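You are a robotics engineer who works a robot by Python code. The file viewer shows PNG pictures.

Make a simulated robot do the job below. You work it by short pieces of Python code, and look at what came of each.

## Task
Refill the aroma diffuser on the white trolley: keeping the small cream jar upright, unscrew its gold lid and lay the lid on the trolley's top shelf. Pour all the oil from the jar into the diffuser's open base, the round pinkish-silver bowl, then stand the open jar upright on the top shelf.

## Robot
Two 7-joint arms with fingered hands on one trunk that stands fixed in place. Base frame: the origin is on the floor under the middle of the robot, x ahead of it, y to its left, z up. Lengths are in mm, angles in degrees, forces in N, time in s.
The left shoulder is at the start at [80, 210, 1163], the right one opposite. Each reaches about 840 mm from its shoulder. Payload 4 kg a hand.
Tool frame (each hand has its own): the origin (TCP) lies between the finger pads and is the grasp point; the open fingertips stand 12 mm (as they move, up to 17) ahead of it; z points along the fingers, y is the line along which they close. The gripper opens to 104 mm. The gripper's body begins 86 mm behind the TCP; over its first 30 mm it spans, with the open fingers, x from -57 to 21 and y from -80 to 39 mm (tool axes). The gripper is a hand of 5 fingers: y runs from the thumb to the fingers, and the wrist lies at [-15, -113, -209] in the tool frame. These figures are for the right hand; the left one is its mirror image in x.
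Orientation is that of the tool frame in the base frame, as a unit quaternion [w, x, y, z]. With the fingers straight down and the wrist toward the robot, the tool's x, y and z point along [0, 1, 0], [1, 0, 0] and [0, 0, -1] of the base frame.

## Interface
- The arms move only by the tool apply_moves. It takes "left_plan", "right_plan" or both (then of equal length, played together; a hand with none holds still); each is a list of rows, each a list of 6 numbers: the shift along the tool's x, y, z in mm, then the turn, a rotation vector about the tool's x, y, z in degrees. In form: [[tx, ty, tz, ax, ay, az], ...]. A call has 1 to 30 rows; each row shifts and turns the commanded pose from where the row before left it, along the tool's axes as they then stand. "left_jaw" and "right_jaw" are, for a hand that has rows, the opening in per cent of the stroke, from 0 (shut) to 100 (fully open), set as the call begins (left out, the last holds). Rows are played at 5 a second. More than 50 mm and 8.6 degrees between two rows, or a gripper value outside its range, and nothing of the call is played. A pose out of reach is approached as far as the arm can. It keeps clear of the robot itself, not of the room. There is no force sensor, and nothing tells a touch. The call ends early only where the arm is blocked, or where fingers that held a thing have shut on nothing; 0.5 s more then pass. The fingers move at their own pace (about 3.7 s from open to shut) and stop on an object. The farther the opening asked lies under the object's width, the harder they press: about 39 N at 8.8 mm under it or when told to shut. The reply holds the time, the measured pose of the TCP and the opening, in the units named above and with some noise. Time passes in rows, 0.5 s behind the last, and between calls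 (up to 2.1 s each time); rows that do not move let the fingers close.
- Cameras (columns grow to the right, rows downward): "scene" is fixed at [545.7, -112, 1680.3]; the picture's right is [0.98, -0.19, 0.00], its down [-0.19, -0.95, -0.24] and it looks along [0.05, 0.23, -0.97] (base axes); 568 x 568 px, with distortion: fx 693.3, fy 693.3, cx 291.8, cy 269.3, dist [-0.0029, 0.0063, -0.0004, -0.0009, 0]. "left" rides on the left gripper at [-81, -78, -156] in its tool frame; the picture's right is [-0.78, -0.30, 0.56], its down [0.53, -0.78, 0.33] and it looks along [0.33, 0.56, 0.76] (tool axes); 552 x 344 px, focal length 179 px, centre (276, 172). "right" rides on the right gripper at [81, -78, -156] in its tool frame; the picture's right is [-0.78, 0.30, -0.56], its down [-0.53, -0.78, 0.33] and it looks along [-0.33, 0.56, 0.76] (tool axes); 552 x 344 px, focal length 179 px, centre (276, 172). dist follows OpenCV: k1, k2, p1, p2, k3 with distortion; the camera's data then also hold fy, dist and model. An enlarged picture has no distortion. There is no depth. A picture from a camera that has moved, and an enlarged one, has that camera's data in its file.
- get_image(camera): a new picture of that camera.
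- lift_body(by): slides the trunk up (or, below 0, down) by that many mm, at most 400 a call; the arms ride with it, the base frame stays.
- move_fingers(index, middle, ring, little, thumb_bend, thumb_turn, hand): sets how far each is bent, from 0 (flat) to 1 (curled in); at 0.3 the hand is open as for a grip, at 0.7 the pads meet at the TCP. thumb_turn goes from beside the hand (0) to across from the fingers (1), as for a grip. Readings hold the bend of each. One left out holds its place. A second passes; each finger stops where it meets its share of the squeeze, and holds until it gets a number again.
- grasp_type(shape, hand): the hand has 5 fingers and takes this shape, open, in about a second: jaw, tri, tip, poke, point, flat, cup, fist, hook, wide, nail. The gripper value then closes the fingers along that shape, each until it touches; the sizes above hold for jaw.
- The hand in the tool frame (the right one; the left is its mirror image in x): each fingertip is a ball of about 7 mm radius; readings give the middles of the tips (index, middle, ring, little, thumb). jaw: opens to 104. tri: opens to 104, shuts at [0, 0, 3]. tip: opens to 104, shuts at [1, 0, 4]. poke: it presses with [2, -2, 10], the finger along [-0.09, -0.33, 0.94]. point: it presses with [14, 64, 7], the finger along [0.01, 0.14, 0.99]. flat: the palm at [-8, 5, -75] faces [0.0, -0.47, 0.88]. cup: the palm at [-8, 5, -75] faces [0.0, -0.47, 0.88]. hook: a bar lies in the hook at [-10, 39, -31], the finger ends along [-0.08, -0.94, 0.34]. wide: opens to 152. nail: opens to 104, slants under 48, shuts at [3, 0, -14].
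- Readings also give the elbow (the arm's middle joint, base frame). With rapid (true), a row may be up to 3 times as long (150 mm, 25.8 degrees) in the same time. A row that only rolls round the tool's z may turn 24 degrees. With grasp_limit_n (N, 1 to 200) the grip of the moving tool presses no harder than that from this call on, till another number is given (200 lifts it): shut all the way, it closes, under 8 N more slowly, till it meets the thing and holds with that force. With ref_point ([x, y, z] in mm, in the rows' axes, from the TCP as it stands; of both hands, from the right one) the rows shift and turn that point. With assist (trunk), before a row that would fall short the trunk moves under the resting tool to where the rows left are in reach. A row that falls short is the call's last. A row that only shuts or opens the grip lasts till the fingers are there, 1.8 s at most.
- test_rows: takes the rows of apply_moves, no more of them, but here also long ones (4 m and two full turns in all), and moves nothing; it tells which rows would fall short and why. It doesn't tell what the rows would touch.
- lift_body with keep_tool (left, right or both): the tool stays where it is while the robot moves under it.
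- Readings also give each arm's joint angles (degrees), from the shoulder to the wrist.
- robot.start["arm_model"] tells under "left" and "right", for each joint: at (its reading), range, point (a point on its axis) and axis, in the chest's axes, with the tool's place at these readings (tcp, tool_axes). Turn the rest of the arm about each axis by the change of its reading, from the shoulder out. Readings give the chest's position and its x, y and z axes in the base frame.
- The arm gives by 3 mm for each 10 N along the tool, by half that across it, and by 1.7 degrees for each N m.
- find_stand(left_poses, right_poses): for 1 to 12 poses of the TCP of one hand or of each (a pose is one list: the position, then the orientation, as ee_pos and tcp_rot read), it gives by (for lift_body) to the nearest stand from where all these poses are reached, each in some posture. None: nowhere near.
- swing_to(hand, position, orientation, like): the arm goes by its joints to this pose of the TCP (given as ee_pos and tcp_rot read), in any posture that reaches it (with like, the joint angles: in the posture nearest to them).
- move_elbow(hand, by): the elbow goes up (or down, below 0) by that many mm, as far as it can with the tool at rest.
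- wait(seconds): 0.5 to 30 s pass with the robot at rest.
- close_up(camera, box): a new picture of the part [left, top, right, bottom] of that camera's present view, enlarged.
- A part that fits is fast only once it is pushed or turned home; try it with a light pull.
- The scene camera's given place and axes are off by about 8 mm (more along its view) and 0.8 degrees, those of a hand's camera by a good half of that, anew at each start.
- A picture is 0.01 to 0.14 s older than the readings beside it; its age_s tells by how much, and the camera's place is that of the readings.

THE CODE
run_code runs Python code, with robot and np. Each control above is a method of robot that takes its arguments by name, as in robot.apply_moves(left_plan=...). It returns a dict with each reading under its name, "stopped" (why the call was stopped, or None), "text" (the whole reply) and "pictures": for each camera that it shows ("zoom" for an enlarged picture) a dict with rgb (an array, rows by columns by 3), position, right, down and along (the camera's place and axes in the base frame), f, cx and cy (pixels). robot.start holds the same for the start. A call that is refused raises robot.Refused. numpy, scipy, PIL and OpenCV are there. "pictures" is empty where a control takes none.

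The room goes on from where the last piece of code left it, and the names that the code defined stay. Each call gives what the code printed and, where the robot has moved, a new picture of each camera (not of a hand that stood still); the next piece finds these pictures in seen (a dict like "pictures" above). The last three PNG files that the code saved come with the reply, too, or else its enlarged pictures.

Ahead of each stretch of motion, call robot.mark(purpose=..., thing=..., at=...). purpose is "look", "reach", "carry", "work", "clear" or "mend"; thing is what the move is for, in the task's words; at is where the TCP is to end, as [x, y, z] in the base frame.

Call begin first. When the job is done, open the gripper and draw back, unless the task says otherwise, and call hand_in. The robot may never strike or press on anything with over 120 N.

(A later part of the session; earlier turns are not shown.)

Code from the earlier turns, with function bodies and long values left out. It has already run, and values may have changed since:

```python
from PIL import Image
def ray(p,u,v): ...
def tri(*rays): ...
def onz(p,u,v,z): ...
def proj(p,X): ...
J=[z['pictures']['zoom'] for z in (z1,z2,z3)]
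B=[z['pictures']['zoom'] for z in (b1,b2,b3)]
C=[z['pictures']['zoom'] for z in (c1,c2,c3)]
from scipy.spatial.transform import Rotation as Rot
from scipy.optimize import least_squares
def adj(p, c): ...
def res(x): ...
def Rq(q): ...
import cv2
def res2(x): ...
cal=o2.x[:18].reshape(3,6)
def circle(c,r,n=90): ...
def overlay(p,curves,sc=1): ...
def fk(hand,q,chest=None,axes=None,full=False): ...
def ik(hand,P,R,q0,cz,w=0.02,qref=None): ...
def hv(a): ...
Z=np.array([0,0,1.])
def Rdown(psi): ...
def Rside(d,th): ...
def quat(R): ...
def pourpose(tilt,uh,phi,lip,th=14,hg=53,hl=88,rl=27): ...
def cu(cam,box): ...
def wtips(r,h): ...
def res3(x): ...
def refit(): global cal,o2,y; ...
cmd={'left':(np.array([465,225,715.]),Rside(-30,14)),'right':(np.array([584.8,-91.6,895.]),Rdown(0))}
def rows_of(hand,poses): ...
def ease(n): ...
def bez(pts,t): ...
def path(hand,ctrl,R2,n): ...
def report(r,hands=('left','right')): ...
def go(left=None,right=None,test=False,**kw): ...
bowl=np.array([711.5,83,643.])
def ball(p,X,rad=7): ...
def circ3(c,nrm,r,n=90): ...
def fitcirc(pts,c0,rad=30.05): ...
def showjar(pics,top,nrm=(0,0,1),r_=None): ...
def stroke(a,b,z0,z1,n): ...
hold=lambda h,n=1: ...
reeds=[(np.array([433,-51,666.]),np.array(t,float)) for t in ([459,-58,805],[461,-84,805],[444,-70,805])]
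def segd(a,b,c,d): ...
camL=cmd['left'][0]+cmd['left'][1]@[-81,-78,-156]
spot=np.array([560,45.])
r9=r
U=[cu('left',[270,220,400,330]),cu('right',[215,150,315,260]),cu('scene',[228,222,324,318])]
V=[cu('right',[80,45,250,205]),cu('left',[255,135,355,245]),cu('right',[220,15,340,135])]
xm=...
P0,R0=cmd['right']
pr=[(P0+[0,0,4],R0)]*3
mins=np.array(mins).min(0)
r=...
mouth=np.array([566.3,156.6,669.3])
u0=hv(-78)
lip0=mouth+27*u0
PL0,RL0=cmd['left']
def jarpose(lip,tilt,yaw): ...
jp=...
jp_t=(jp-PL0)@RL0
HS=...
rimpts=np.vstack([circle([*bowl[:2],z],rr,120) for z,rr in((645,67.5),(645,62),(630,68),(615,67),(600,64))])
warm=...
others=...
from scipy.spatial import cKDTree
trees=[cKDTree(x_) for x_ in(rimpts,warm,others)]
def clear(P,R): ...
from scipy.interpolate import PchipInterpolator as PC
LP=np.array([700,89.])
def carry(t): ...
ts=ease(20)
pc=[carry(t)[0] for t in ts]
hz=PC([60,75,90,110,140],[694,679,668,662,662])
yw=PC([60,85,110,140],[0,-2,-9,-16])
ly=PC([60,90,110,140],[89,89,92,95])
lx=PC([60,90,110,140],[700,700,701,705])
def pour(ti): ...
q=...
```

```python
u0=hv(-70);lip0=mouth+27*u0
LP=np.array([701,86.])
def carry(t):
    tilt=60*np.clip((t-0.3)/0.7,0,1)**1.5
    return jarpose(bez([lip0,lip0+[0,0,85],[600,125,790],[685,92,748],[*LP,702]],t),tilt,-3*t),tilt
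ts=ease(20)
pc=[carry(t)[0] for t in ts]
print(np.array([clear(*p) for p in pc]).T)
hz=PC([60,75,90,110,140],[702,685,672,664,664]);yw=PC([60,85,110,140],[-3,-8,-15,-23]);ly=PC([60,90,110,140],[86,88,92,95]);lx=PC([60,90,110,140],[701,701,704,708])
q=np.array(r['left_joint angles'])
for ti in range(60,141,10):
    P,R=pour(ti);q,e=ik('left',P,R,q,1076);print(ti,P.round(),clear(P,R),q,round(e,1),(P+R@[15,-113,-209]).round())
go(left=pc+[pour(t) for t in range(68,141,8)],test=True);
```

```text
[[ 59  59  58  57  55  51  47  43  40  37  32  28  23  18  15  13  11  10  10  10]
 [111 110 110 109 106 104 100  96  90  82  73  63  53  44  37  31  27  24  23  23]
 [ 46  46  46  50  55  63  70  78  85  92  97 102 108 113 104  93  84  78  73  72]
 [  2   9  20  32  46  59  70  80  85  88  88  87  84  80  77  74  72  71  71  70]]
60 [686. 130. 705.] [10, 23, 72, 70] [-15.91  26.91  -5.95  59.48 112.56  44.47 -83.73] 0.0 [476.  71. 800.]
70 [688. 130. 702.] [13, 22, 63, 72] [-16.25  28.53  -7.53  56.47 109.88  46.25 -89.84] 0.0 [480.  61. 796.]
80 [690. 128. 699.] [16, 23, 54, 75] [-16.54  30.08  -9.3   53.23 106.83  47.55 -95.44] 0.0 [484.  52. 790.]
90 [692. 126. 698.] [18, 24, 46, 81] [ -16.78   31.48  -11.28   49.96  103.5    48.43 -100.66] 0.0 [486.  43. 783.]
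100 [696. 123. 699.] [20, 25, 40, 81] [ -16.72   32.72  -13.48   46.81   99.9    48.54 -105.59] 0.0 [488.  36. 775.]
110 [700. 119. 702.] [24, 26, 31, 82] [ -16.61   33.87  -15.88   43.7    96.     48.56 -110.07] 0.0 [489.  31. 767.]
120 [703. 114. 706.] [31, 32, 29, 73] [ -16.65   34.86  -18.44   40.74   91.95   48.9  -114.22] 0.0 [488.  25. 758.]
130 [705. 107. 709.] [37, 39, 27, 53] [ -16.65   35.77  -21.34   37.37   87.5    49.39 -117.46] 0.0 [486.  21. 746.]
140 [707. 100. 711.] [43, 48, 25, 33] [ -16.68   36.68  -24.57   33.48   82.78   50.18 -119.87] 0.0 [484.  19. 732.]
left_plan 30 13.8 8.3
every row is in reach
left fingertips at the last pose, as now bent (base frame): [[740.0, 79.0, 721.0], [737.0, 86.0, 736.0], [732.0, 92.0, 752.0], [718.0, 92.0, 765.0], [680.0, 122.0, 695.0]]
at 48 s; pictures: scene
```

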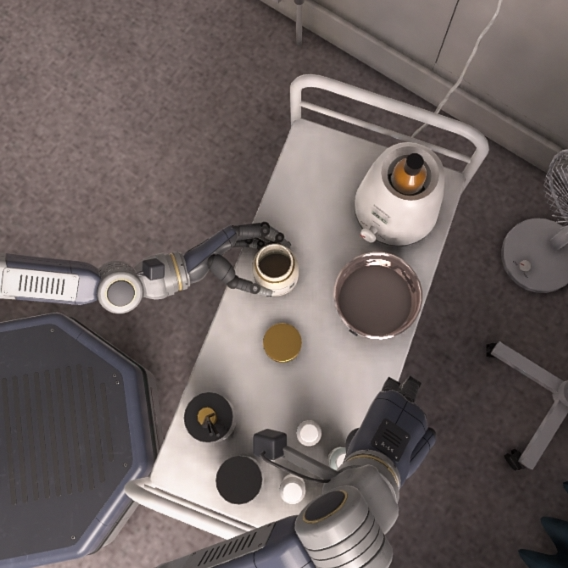

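```python
robot.mark(purpose='carry',thing='small cream jar',at=pc[-1][0].round().tolist())
r=go(left=pc[:8]);r11=r
def showheld(r_,pics):
    P=np.array(r_['left_ee_pos']);R=Rq(r_['left_tcp_rot']);A=jp_t@R.T+P
    for i,(p,k) in enumerate(pics):
        Image.fromarray(overlay(adj(p,cal[k]),[A[-25:],A[:25],A[125:150],circle(bowl,67.5)],2)).save(f'ov{i}.png')
X=[cu('left',[255,135,355,245]),cu('right',[60,30,260,170])]
showheld(r,[(X[0],2),(X[1],1)])
```

```text
["left joints allow a turn about the tool's z of: [0.0, -40.0]"]
t 50.1 stopped None chest [2.9, -0.7, 1076.6]
left pos [587.3, 150.8, 709.7] err [-0.02  1.41 -1.01] roterr [-0.23  0.33  0.05] open 50.8 jaw
   tips [[-4.7, 39.8, 4.1], [11.1, 40.7, 3.8], [27.2, 39.7, -0.1], [42.1, 34.8, -11.9], [-0.4, -38.1, 2.5]] bend [0.45, 0.45, 0.45, 0.51, 0.55, 1.0]
   q [-1.0, -0.8, -9.7, 83.2, 108.6, 18.5, -26.3] elbow [54.0, 213.1, 777.3]
right pos [646.0, -107.4, 827.6] err [ 1.   2.6 -2.4] roterr [-0.19  0.45 -0.18] open 80.6 tri
   tips [[9.1, 46.2, 3.7], [-8.4, 46.4, 3.8], [-24.7, -7.1, -57.0], [-36.6, -8.2, -62.3], [0.2, -47.9, 3.1]] bend [0.39, 0.39, 0.95, 0.96, 0.39, 0.99]
   q [10.0, 56.9, -22.6, 61.4, 40.0, -83.0, -30.0] elbow [316.4, -256.3, 897.6]
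at 50 s; pictures: scene, left, ov0.png, ov1.png
```

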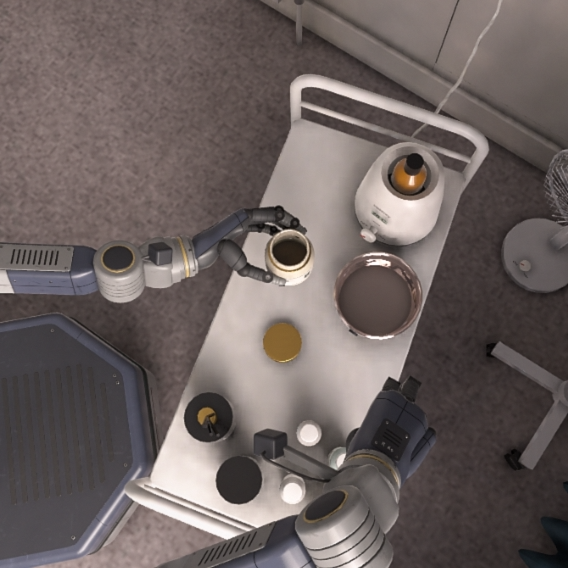

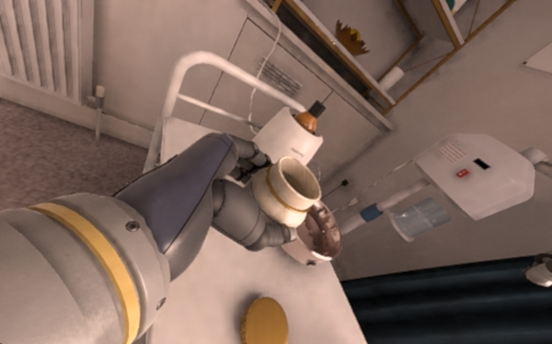

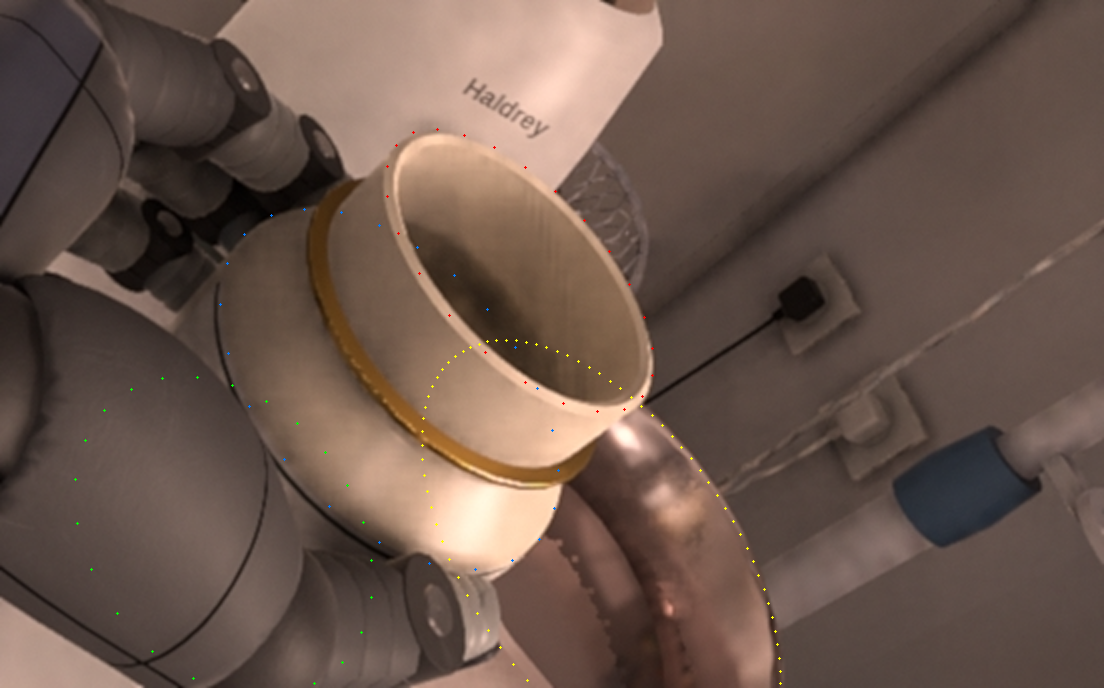

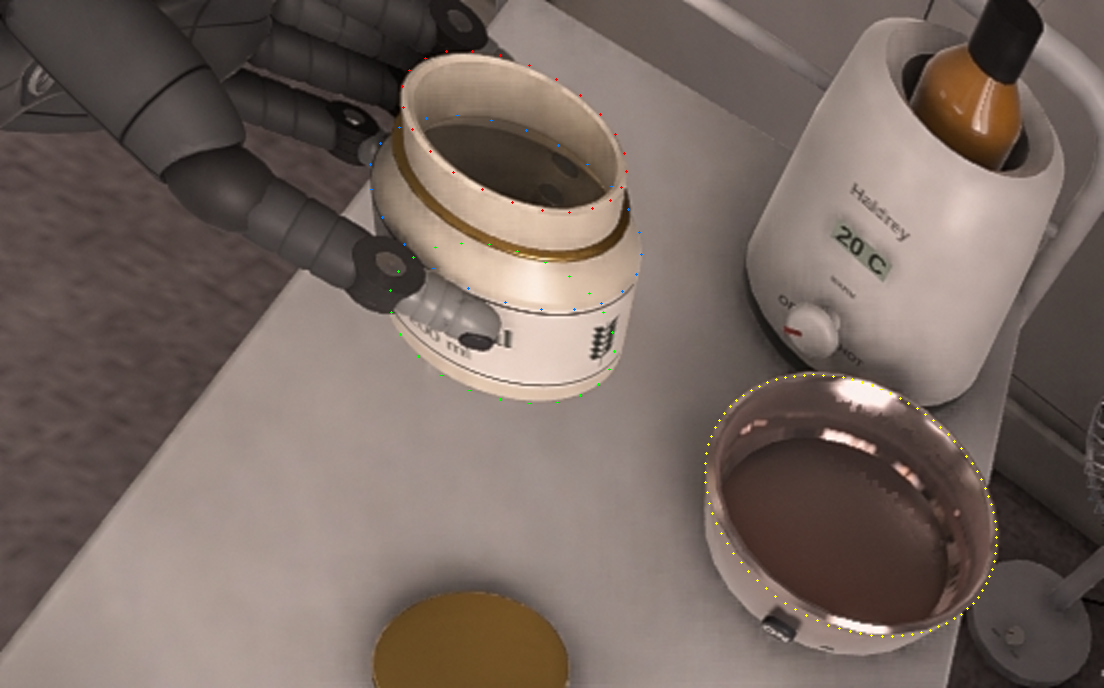

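```python
r=go(left=pc[8:])
robot.mark(purpose='work',thing='oil, from the jar into the diffuser base',at=pour(135)[0].round().tolist())
r=go(left=[pour(t) for t in (62,65,68,71,73.5,76,78,80,82,84)]);r12=r
X=[cu('left',[255,135,385,275]),cu('right',[160,70,280,175]),cu('scene',[300,210,440,350])]
```

```text
["left joints allow a turn about the tool's z of: [50.0, -280.0]"]
t 52.9 stopped None chest [4.1, -0.6, 1076.5]
left pos [684.8, 129.1, 703.3] err [-1.18 -1.22 -2.11] roterr [-0.14 -0.17  0.13] open 50.8 jaw
   tips [[-6.2, 40.5, 3.9], [11.1, 40.7, 3.8], [27.2, 39.7, -0.1], [42.1, 34.8, -11.9], [-0.4, -38.1, 2.5]] bend [0.45, 0.45, 0.45, 0.51, 0.55, 1.0]
   q [-9.2, 27.0, -17.5, 60.6, 117.0, 47.9, -82.0] elbow [203.2, 197.3, 800.5]
right pos [645.9, -107.5, 827.7] err [ 0.9  2.5 -2.3] roterr [-0.12  0.3  -0.18] open 80.6 tri
   tips [[9.1, 46.2, 3.7], [-8.4, 46.4, 3.8], [-24.7, -7.1, -57.0], [-36.6, -8.2, -62.3], [0.2, -47.9, 3.1]] bend [0.39, 0.39, 0.95, 0.96, 0.39, 0.99]
   q [10.0, 56.9, -22.6, 61.6, 40.0, -83.1, -29.9] elbow [316.4, -256.3, 897.6]
["left joints allow a turn about the tool's z of: [40.0, -50.0]"]
t 55.5 stopped None chest [4.2, -0.7, 1076.8]
left pos [689.7, 128.2, 697.3] err [-1.16  0.7  -1.21] roterr [ 0.21  0.04 -0.09] open 48.7 jaw
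   tips [[-5.4, 38.4, 3.5], [11.1, 38.4, 3.3], [28.8, 36.7, -0.3], [43.8, 28.5, -11.5], [-3.7, -39.1, 3.5]] bend [0.46, 0.46, 0.47, 0.56, 0.55, 0.98]
   q [-9.9, 31.3, -23.4, 52.6, 111.9, 51.7, -96.3] elbow [220.5, 194.4, 809.4]
right pos [645.9, -107.6, 827.6] err [ 0.9  2.4 -2.4] roterr [-0.19  0.45 -0.18] open 80.6 tri
   tips [[9.1, 46.2, 3.7], [-8.4, 46.4, 3.8], [-24.7, -7.1, -57.0], [-36.6, -8.2, -62.3], [0.2, -47.9, 3.1]] bend [0.39, 0.39, 0.95, 0.96, 0.39, 0.99]
   q [10.0, 56.8, -22.6, 61.6, 40.0, -83.1, -29.9] elbow [316.4, -256.3, 897.6]
at 56 s; pictures: scene, left, 091_zoom.png, 092_zoom.png, 093_zoom.png
```

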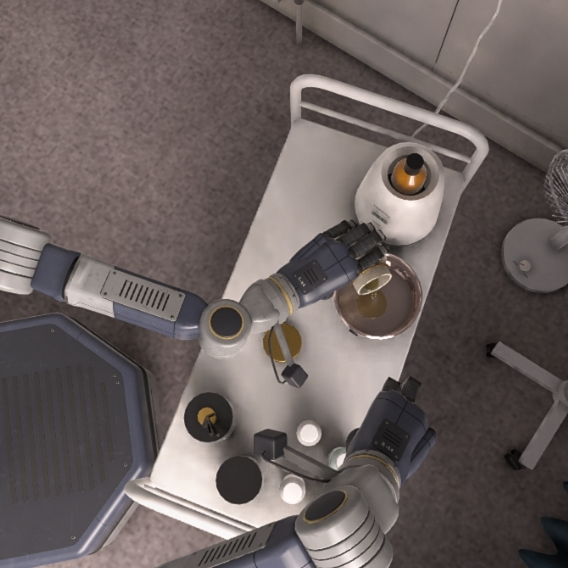

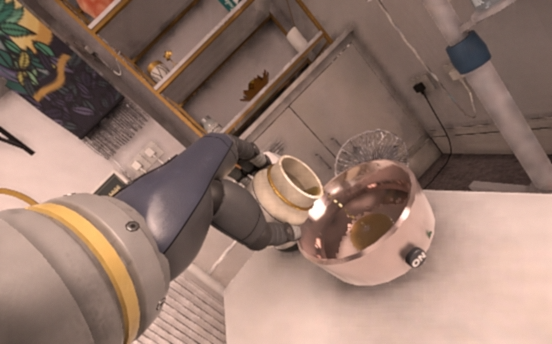

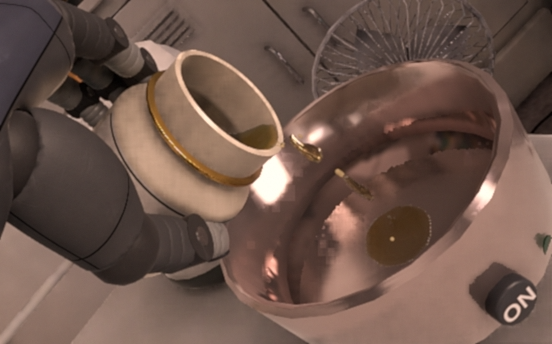

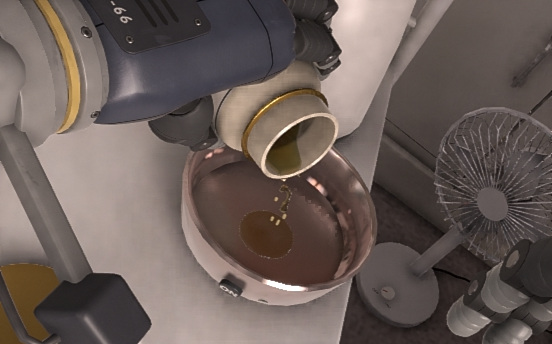

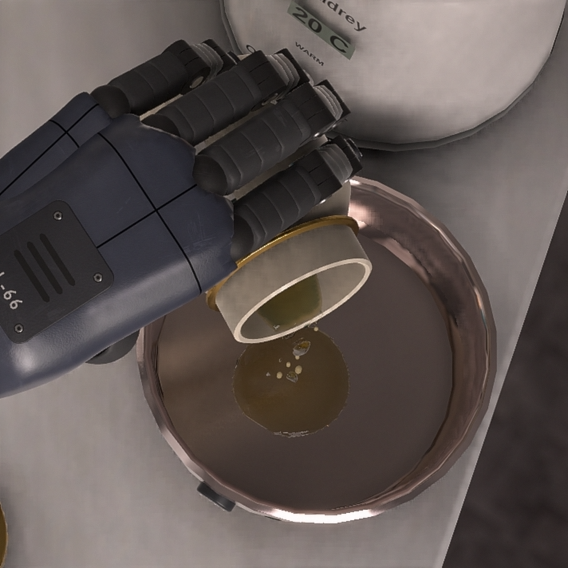

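```python
Y=[robot.close_up(camera='left',box=[255,135,355,245])];rr_=Y[0];print(rr_['text'])
Y=[Y[0]['pictures']['zoom'],cu('right',[180,80,270,160])]
showheld(r12,[(X[0],2),(Y[0],2),(Y[1],1)])
```

```text
3.13 times; it has an f, cx and cy of its own
at 59 s; pictures: ov0.png, ov1.png, ov2.png
```

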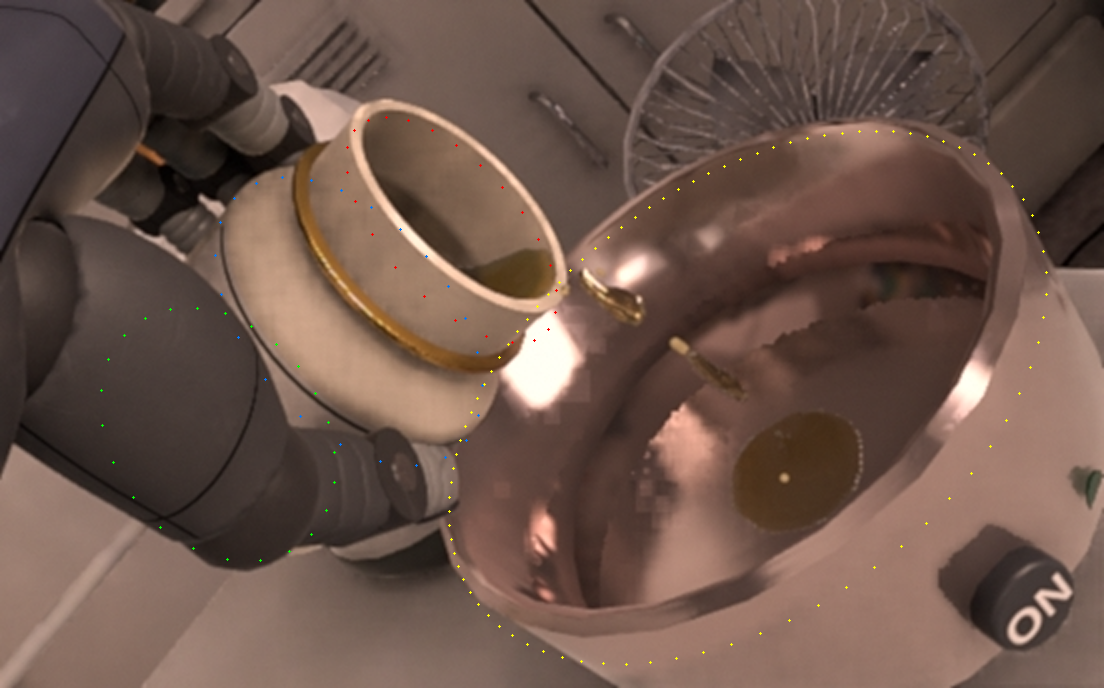

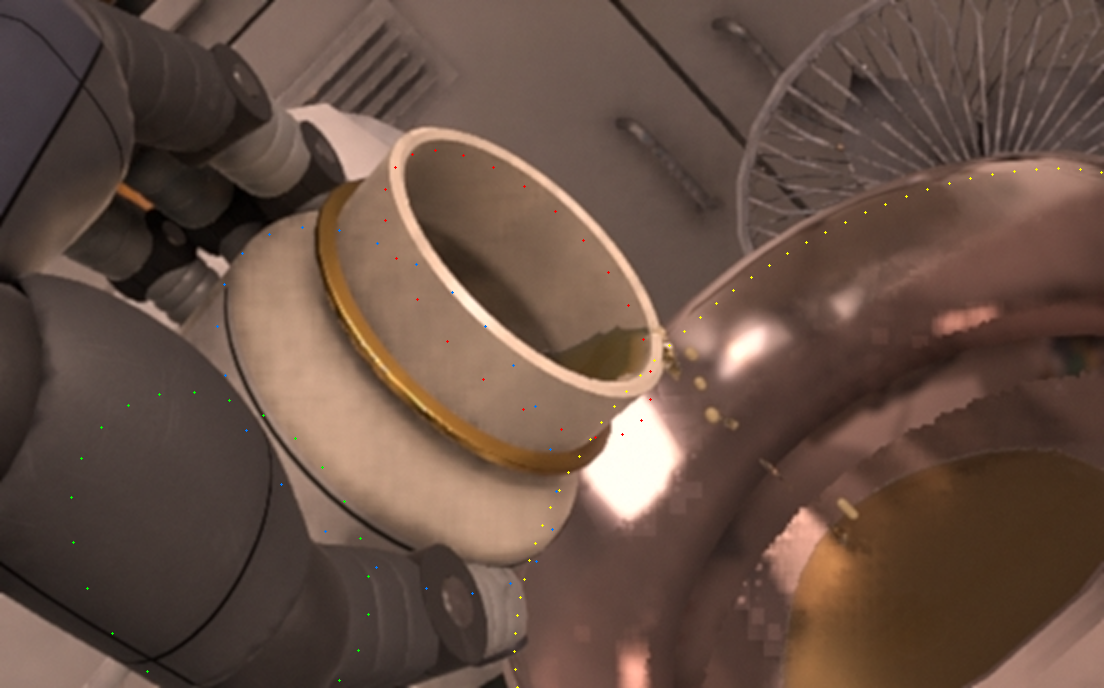

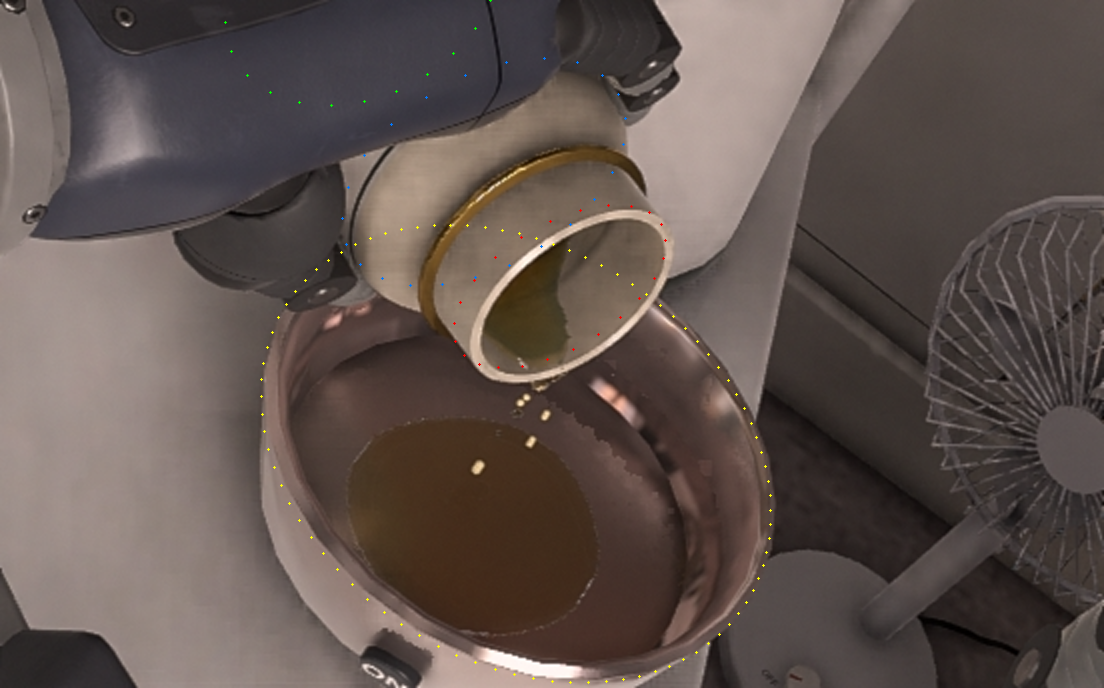

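```python
b_now=cu('scene',[320,238,436,354]);w_now=cu('scene',[340,130,470,260]);l_now=cu('left',[262,205,332,265])
def mix(a,b):
    g1=a['rgb'].mean(2);g2=b['rgb'].mean(2);return np.clip(np.stack([g1,g2,g2],-1)*1.4,0,255).astype(np.uint8)
Image.fromarray(np.hstack([mix(B[0],b_now),mix(C[0],w_now)])).save('cmp.png')
Image.fromarray(cv2.resize(np.clip(l_now['rgb']*1.5,0,255).astype(np.uint8),None,fx=2,fy=2)).save('l.png')
r_now=cu('right',[60,30,260,170])
Image.fromarray(overlay(adj(r_now,cal[1]),[circle(bowl,67.5)],2)).save('r.png')
```

```text
at 61 s; pictures: cmp.png, l.png, r.png
```

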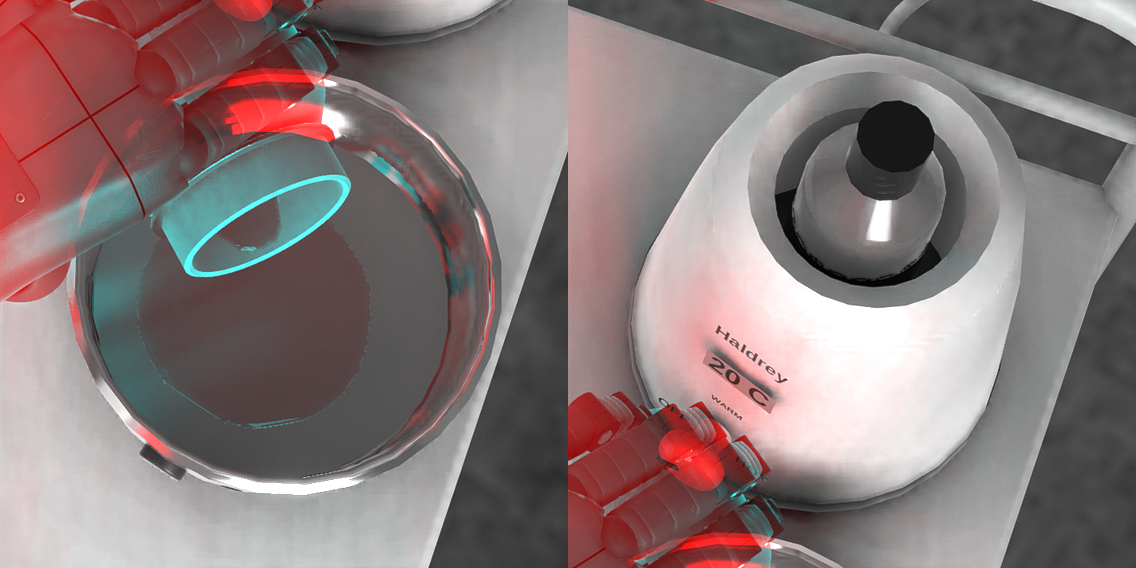

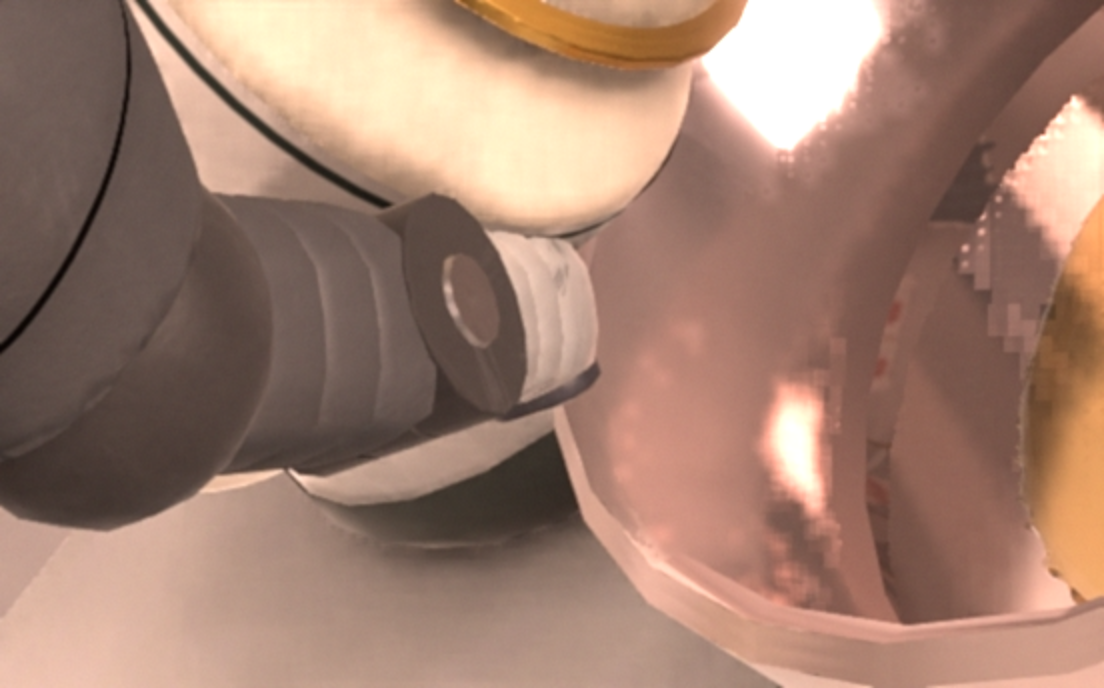

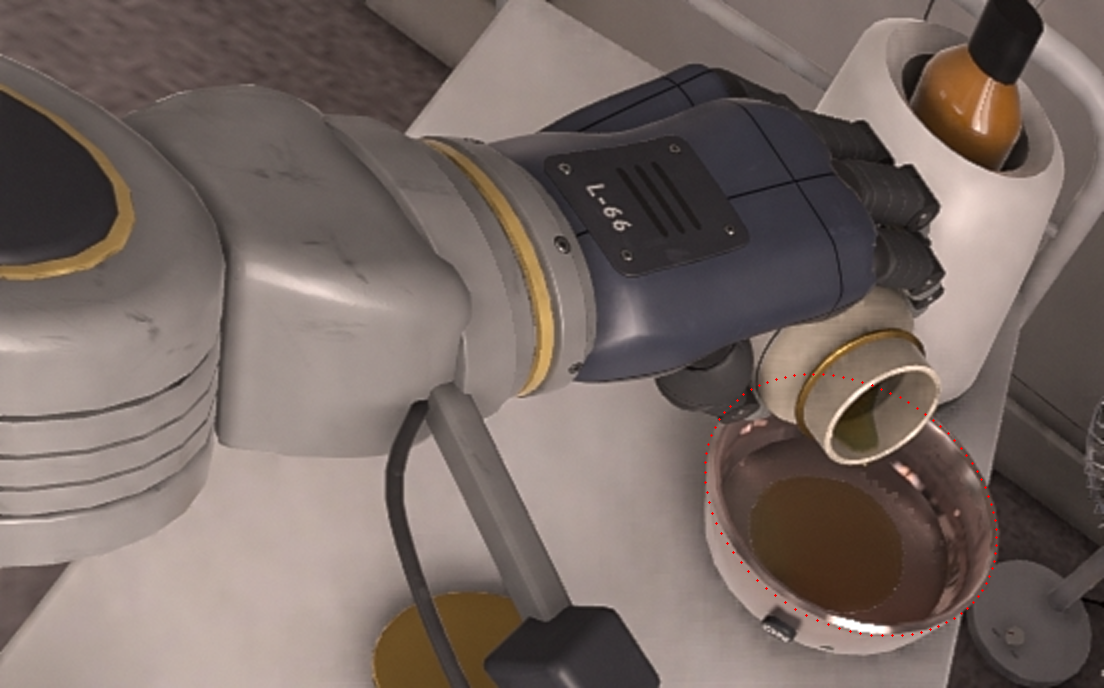

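```python
hz=PC([60,75,84,95,110,140],[702,685,677,671,667,666])
r=go(left=[pour(t) for t in np.arange(85.5,112.1,1.75)]);r13=r
X=[cu('left',[255,135,355,245]),cu('right',[160,70,280,175]),cu('scene',[300,210,440,350])]
```

```text
["left joints allow a turn about the tool's z of: [30.0, -30.0]"]
t 65.0 stopped None chest [4.1, -0.8, 1076.8]
left pos [701.1, 117.7, 705.9] err [ 0.33 -0.62  0.17] roterr [-0.01  0.05  0.07] open 48.7 jaw
   tips [[-5.4, 38.4, 3.5], [11.1, 38.4, 3.3], [28.8, 36.7, -0.3], [43.8, 28.5, -11.5], [-3.7, -39.1, 3.5]] bend [0.46, 0.46, 0.47, 0.56, 0.55, 0.98]
   q [-11.1, 34.5, -28.2, 45.1, 103.1, 51.8, -111.5] elbow [237.1, 187.2, 819.8]
right pos [645.9, -107.6, 827.7] err [ 0.9  2.4 -2.3] roterr [-0.12  0.3  -0.18] open 80.6 tri
   tips [[9.1, 46.2, 3.7], [-8.4, 46.4, 3.8], [-24.7, -7.1, -57.0], [-36.6, -8.2, -62.3], [0.2, -47.9, 3.1]] bend [0.39, 0.39, 0.95, 0.96, 0.39, 0.99]
   q [10.0, 56.9, -22.6, 61.6, 40.0, -83.1, -29.9] elbow [316.4, -256.3, 897.6]
at 66 s; pictures: scene, left, 102_zoom.png, 103_zoom.png, 104_zoom.png
```

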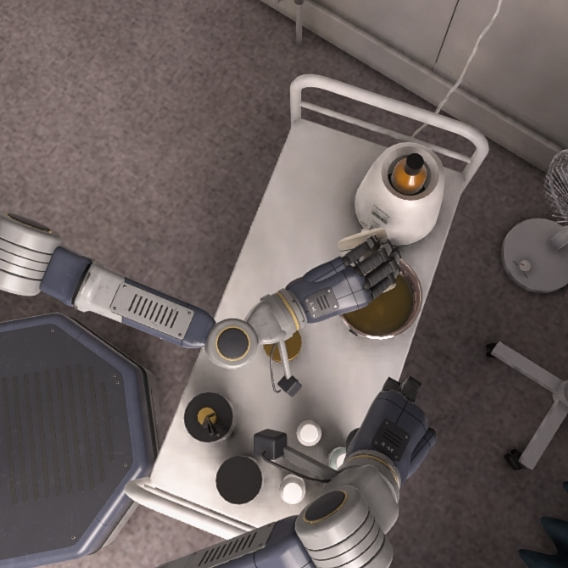

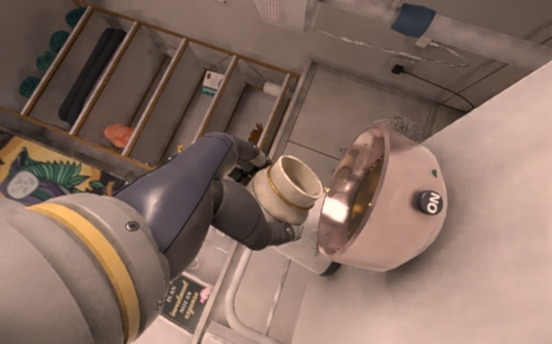

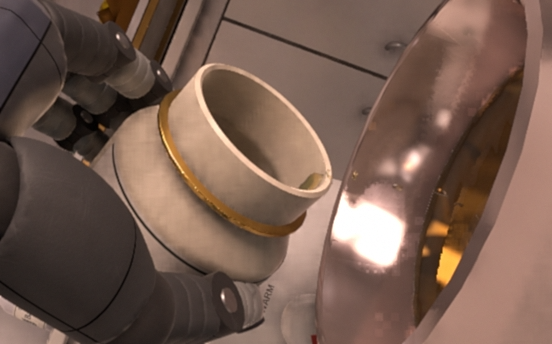

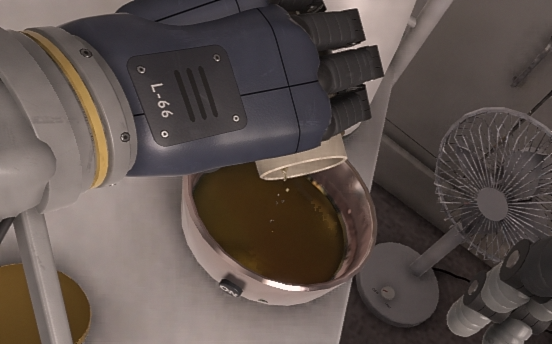

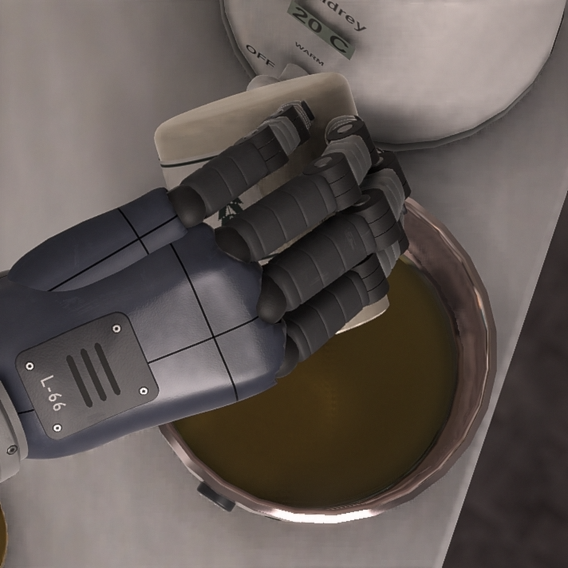

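```python
r=go(left=[pour(t) for t in (114,117,120.5,124,127.5,131,134,137,139,140)]+[pour(140)]*8);r14=r
X=[cu('left',[255,135,355,245]),cu('right',[160,70,280,175]),cu('scene',[160,220,440,500])]
```

```text
["left joints allow a turn about the tool's z of: [30.0, -20.0]"]
t 71.9 stopped None chest [3.0, -0.8, 1075.6]
left pos [707.5, 101.1, 712.4] err [ 0.66  1.27 -0.26] roterr [ 0.25 -0.12  0.2 ] open 48.5 jaw
   tips [[-5.4, 38.4, 3.5], [11.1, 38.4, 3.3], [28.8, 36.7, -0.3], [43.8, 28.5, -11.5], [-3.7, -39.1, 3.5]] bend [0.46, 0.46, 0.47, 0.56, 0.55, 0.97]
   q [-11.9, 37.7, -37.8, 35.2, 92.9, 53.2, -121.1] elbow [249.7, 188.8, 824.6]
right pos [645.9, -107.7, 827.7] err [ 0.9  2.3 -2.3] roterr [-0.12  0.3  -0.18] open 80.6 tri
   tips [[9.1, 46.2, 3.7], [-8.4, 46.4, 3.8], [-24.7, -7.1, -57.0], [-36.6, -8.2, -62.3], [0.2, -47.9, 3.1]] bend [0.39, 0.39, 0.95, 0.96, 0.39, 0.99]
   q [10.0, 56.9, -22.6, 61.7, 40.0, -83.2, -29.9] elbow [313.3, -263.2, 897.0]
at 73 s; pictures: scene, left, 107_zoom.png, 108_zoom.png, 109_zoom.png
```

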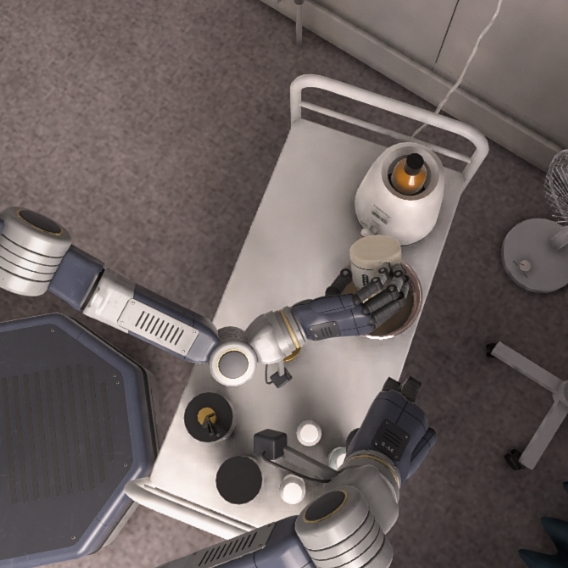

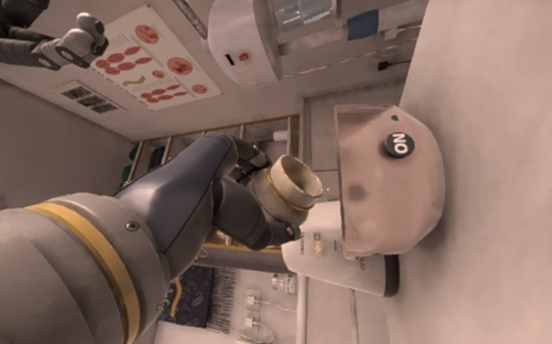

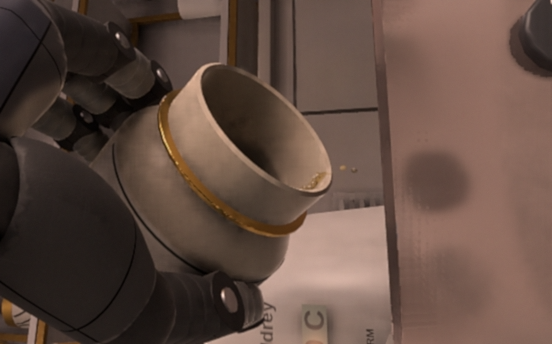

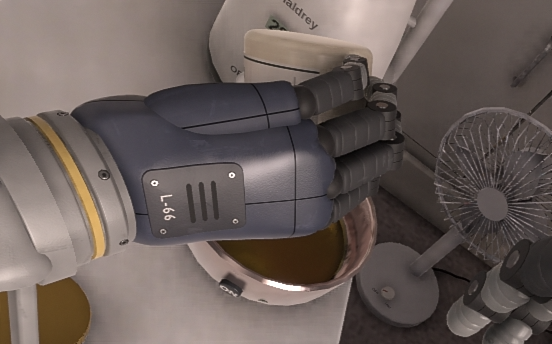

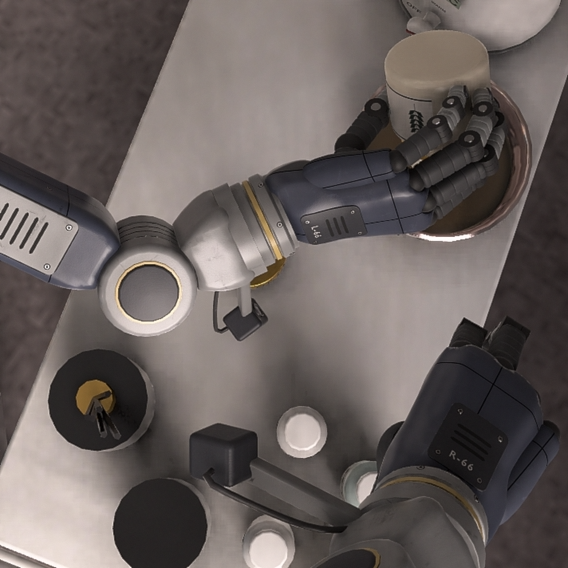

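```python
r=robot.wait(seconds=2);r15=r;report(r,['left'])
X=[cu('left',[255,135,355,245]),cu('left',[285,165,345,205]),cu('scene',[330,215,426,311])]
```

```text
t 77.1 stopped None chest [3.0, -0.8, 1075.6]
left pos [707.6, 101.1, 712.4] err [ 0.76  1.27 -0.26] roterr [ 0.09 -0.16  0.01] open 48.4 jaw
   tips [[-5.4, 38.4, 3.5], [11.1, 38.4, 3.3], [28.8, 36.7, -0.3], [43.8, 28.5, -11.5], [-3.7, -39.1, 3.5]] bend [0.46, 0.46, 0.47, 0.56, 0.55, 0.98]
   q [-11.9, 37.7, -37.8, 35.2, 92.9, 53.2, -121.1] elbow [249.7, 188.8, 824.6]
at 78 s; pictures: scene, 112_zoom.png, 113_zoom.png, 114_zoom.png
```

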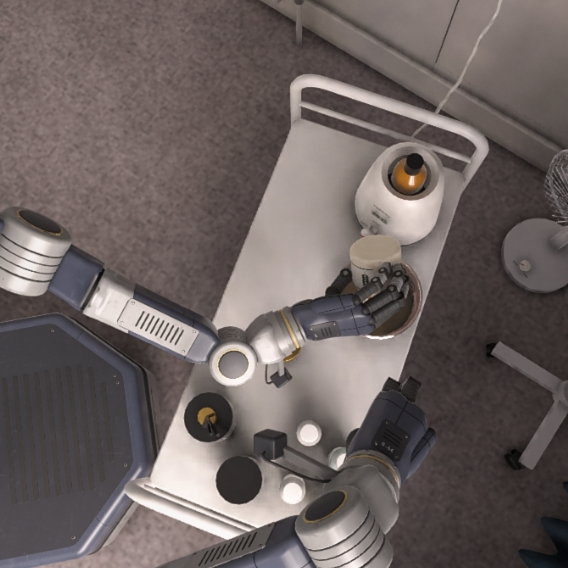

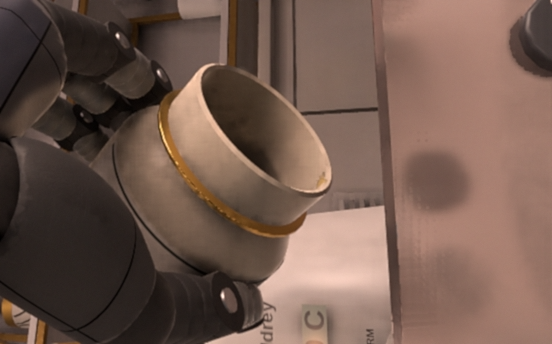

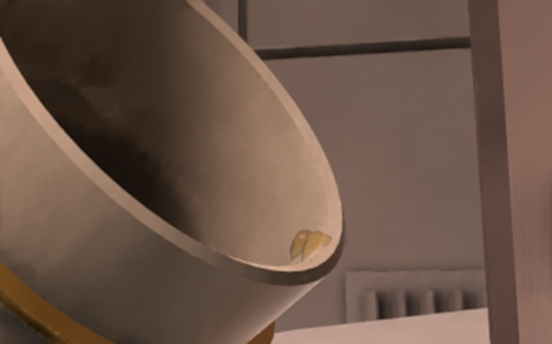

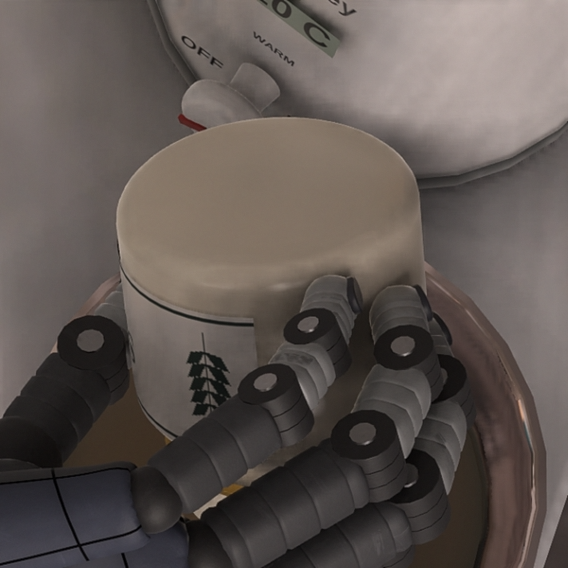

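```python
def cylz(p,u,v,c,rad):
    o_,d_=ray(p,u,v);a=d_[:2]@d_[:2];b=2*(o_[:2]-c[:2])@d_[:2];cc=((o_[:2]-c[:2])**2).sum()-rad**2
    return (o_+d_*(-b-np.sqrt(b*b-4*a*cc))/2/a)[2]
print('label lines',[cylz(adj(J[0],cal[0]),*uv,np.array([565.55,156.27]),36) for uv in((280,402),(283,433))],[cylz(adj(J[2],cal[2]),*uv,np.array([565.55,156.27]),36) for uv in((272,252),(292,273))])
def fitjar(pts,m0,n0):
    n0=n0/np.linalg.norm(n0);e1=np.cross(n0,[1,0,0.1]);e1/=np.linalg.norm(e1);e2=np.cross(n0,e1)
    def un(x): n=n0+x[3]*e1+x[4]*e2;return m0+x[:3],n/np.linalg.norm(n)
    def f(x):
        m,n=un(x);out=[]
        for k,p,dep,rad,uvs in pts:
            q=adj(p,cal[k]);c=proj(q,circ3(m-n*dep,n,rad,2000));sc_=((m-q['position'])@q['along'])/q['f']
            for uv in uvs: out.append(np.linalg.norm(c-uv,axis=1).min()*sc_*(0.5 if k==0 else 1))
        return out
    o=least_squares(f,np.zeros(5),diff_step=None,x_scale=[1,1,1,.02,.02]);print(o.fun);return un(o.x)
def totool(r_,m,n): R=Rq(r_['left_tcp_rot']);return R.T@(m-r_['left_ee_pos']),R.T@n
m,n=fitjar([(2,V[1],0,27.3,[(217,64),(328,180),(305,205),(194,90)]),(2,V[1],33.3,36,[(109,152),(133,222),(190,274)]),(0,U[2],0,27.3,[(165,235),(383,235),(274,128),(274,338)]),(0,U[2],33.3,36,[(141,275),(300,399),(403,322)])],mouth,Z)
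print(m,n,totool(r9,m,n))
R=Rq(r15['left_tcp_rot']);P=np.array(r15['left_ee_pos'])
m0=P+R@RL0.T@(mouth-PL0);n0=R@RL0.T@Z
pts=[(2,X[0],0,27.3,[(212,63),(332,172),(312,196),(196,90)]),(2,X[0],33.3,36,[(113,150),(140,218),(200,271)])]
m,n=fitjar(pts,m0,n0);print(m,n,totool(r15,m,n))
m,n=fitjar(pts+[(0,X[2],75,36,[(122,268),(180,311),(252,323)])],m0,n0);print(m,n,totool(r15,m,n),np.degrees(np.arccos(n[2])))
mt,nt=totool(r15,m,n)
for i,(p,k) in enumerate(((X[0],2),(X[2],0))):
    Image.fromarray(overlay(adj(p,cal[k]),[circ3(m,n,27.3),circ3(m-33.3*n,n,36),circ3(m-75*n,n,36),circ3(m-87*n,n,34),circ3(m-14.5*n,n,30)],2)).save(f'ov{i}.png')
Image.fromarray(cu('left',[285,165,345,205])['rgb']).save('ov2.png')
```

```text
label lines [np.float64(634.7775763000627), np.float64(595.4955431539081)] [np.float64(634.2193318758159), np.float64(593.531742544348)]
[0.13 0.17 0.19 0.19 0.13 0.28 0.2  0.08 0.32 0.22 0.08 0.04 0.14 0.07]
[565.35 156.88 668.85] [-0.01  0.01  1.  ] (array([-36.19,   2.37, -10.35]), array([-0.96,  0.  , -0.28]))
[0.05 0.03 0.06 0.02 0.02 0.13 0.16]
[707.89  73.33 682.63] [ 0.02 -0.67 -0.74] (array([-38.89,   2.66, -11.75]), array([-0.96,  0.06, -0.28]))
[0.31 0.05 0.13 0.42 0.25 0.13 0.05 0.13 0.11 0.39]
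[707.17  72.9  682.31] [ 0.03 -0.67 -0.75] (array([-39.26,   2.23, -12.46]), array([-0.96,  0.06, -0.26])) 138.26690892238878
at 78 s; pictures: ov0.png, ov1.png, ov2.png
```

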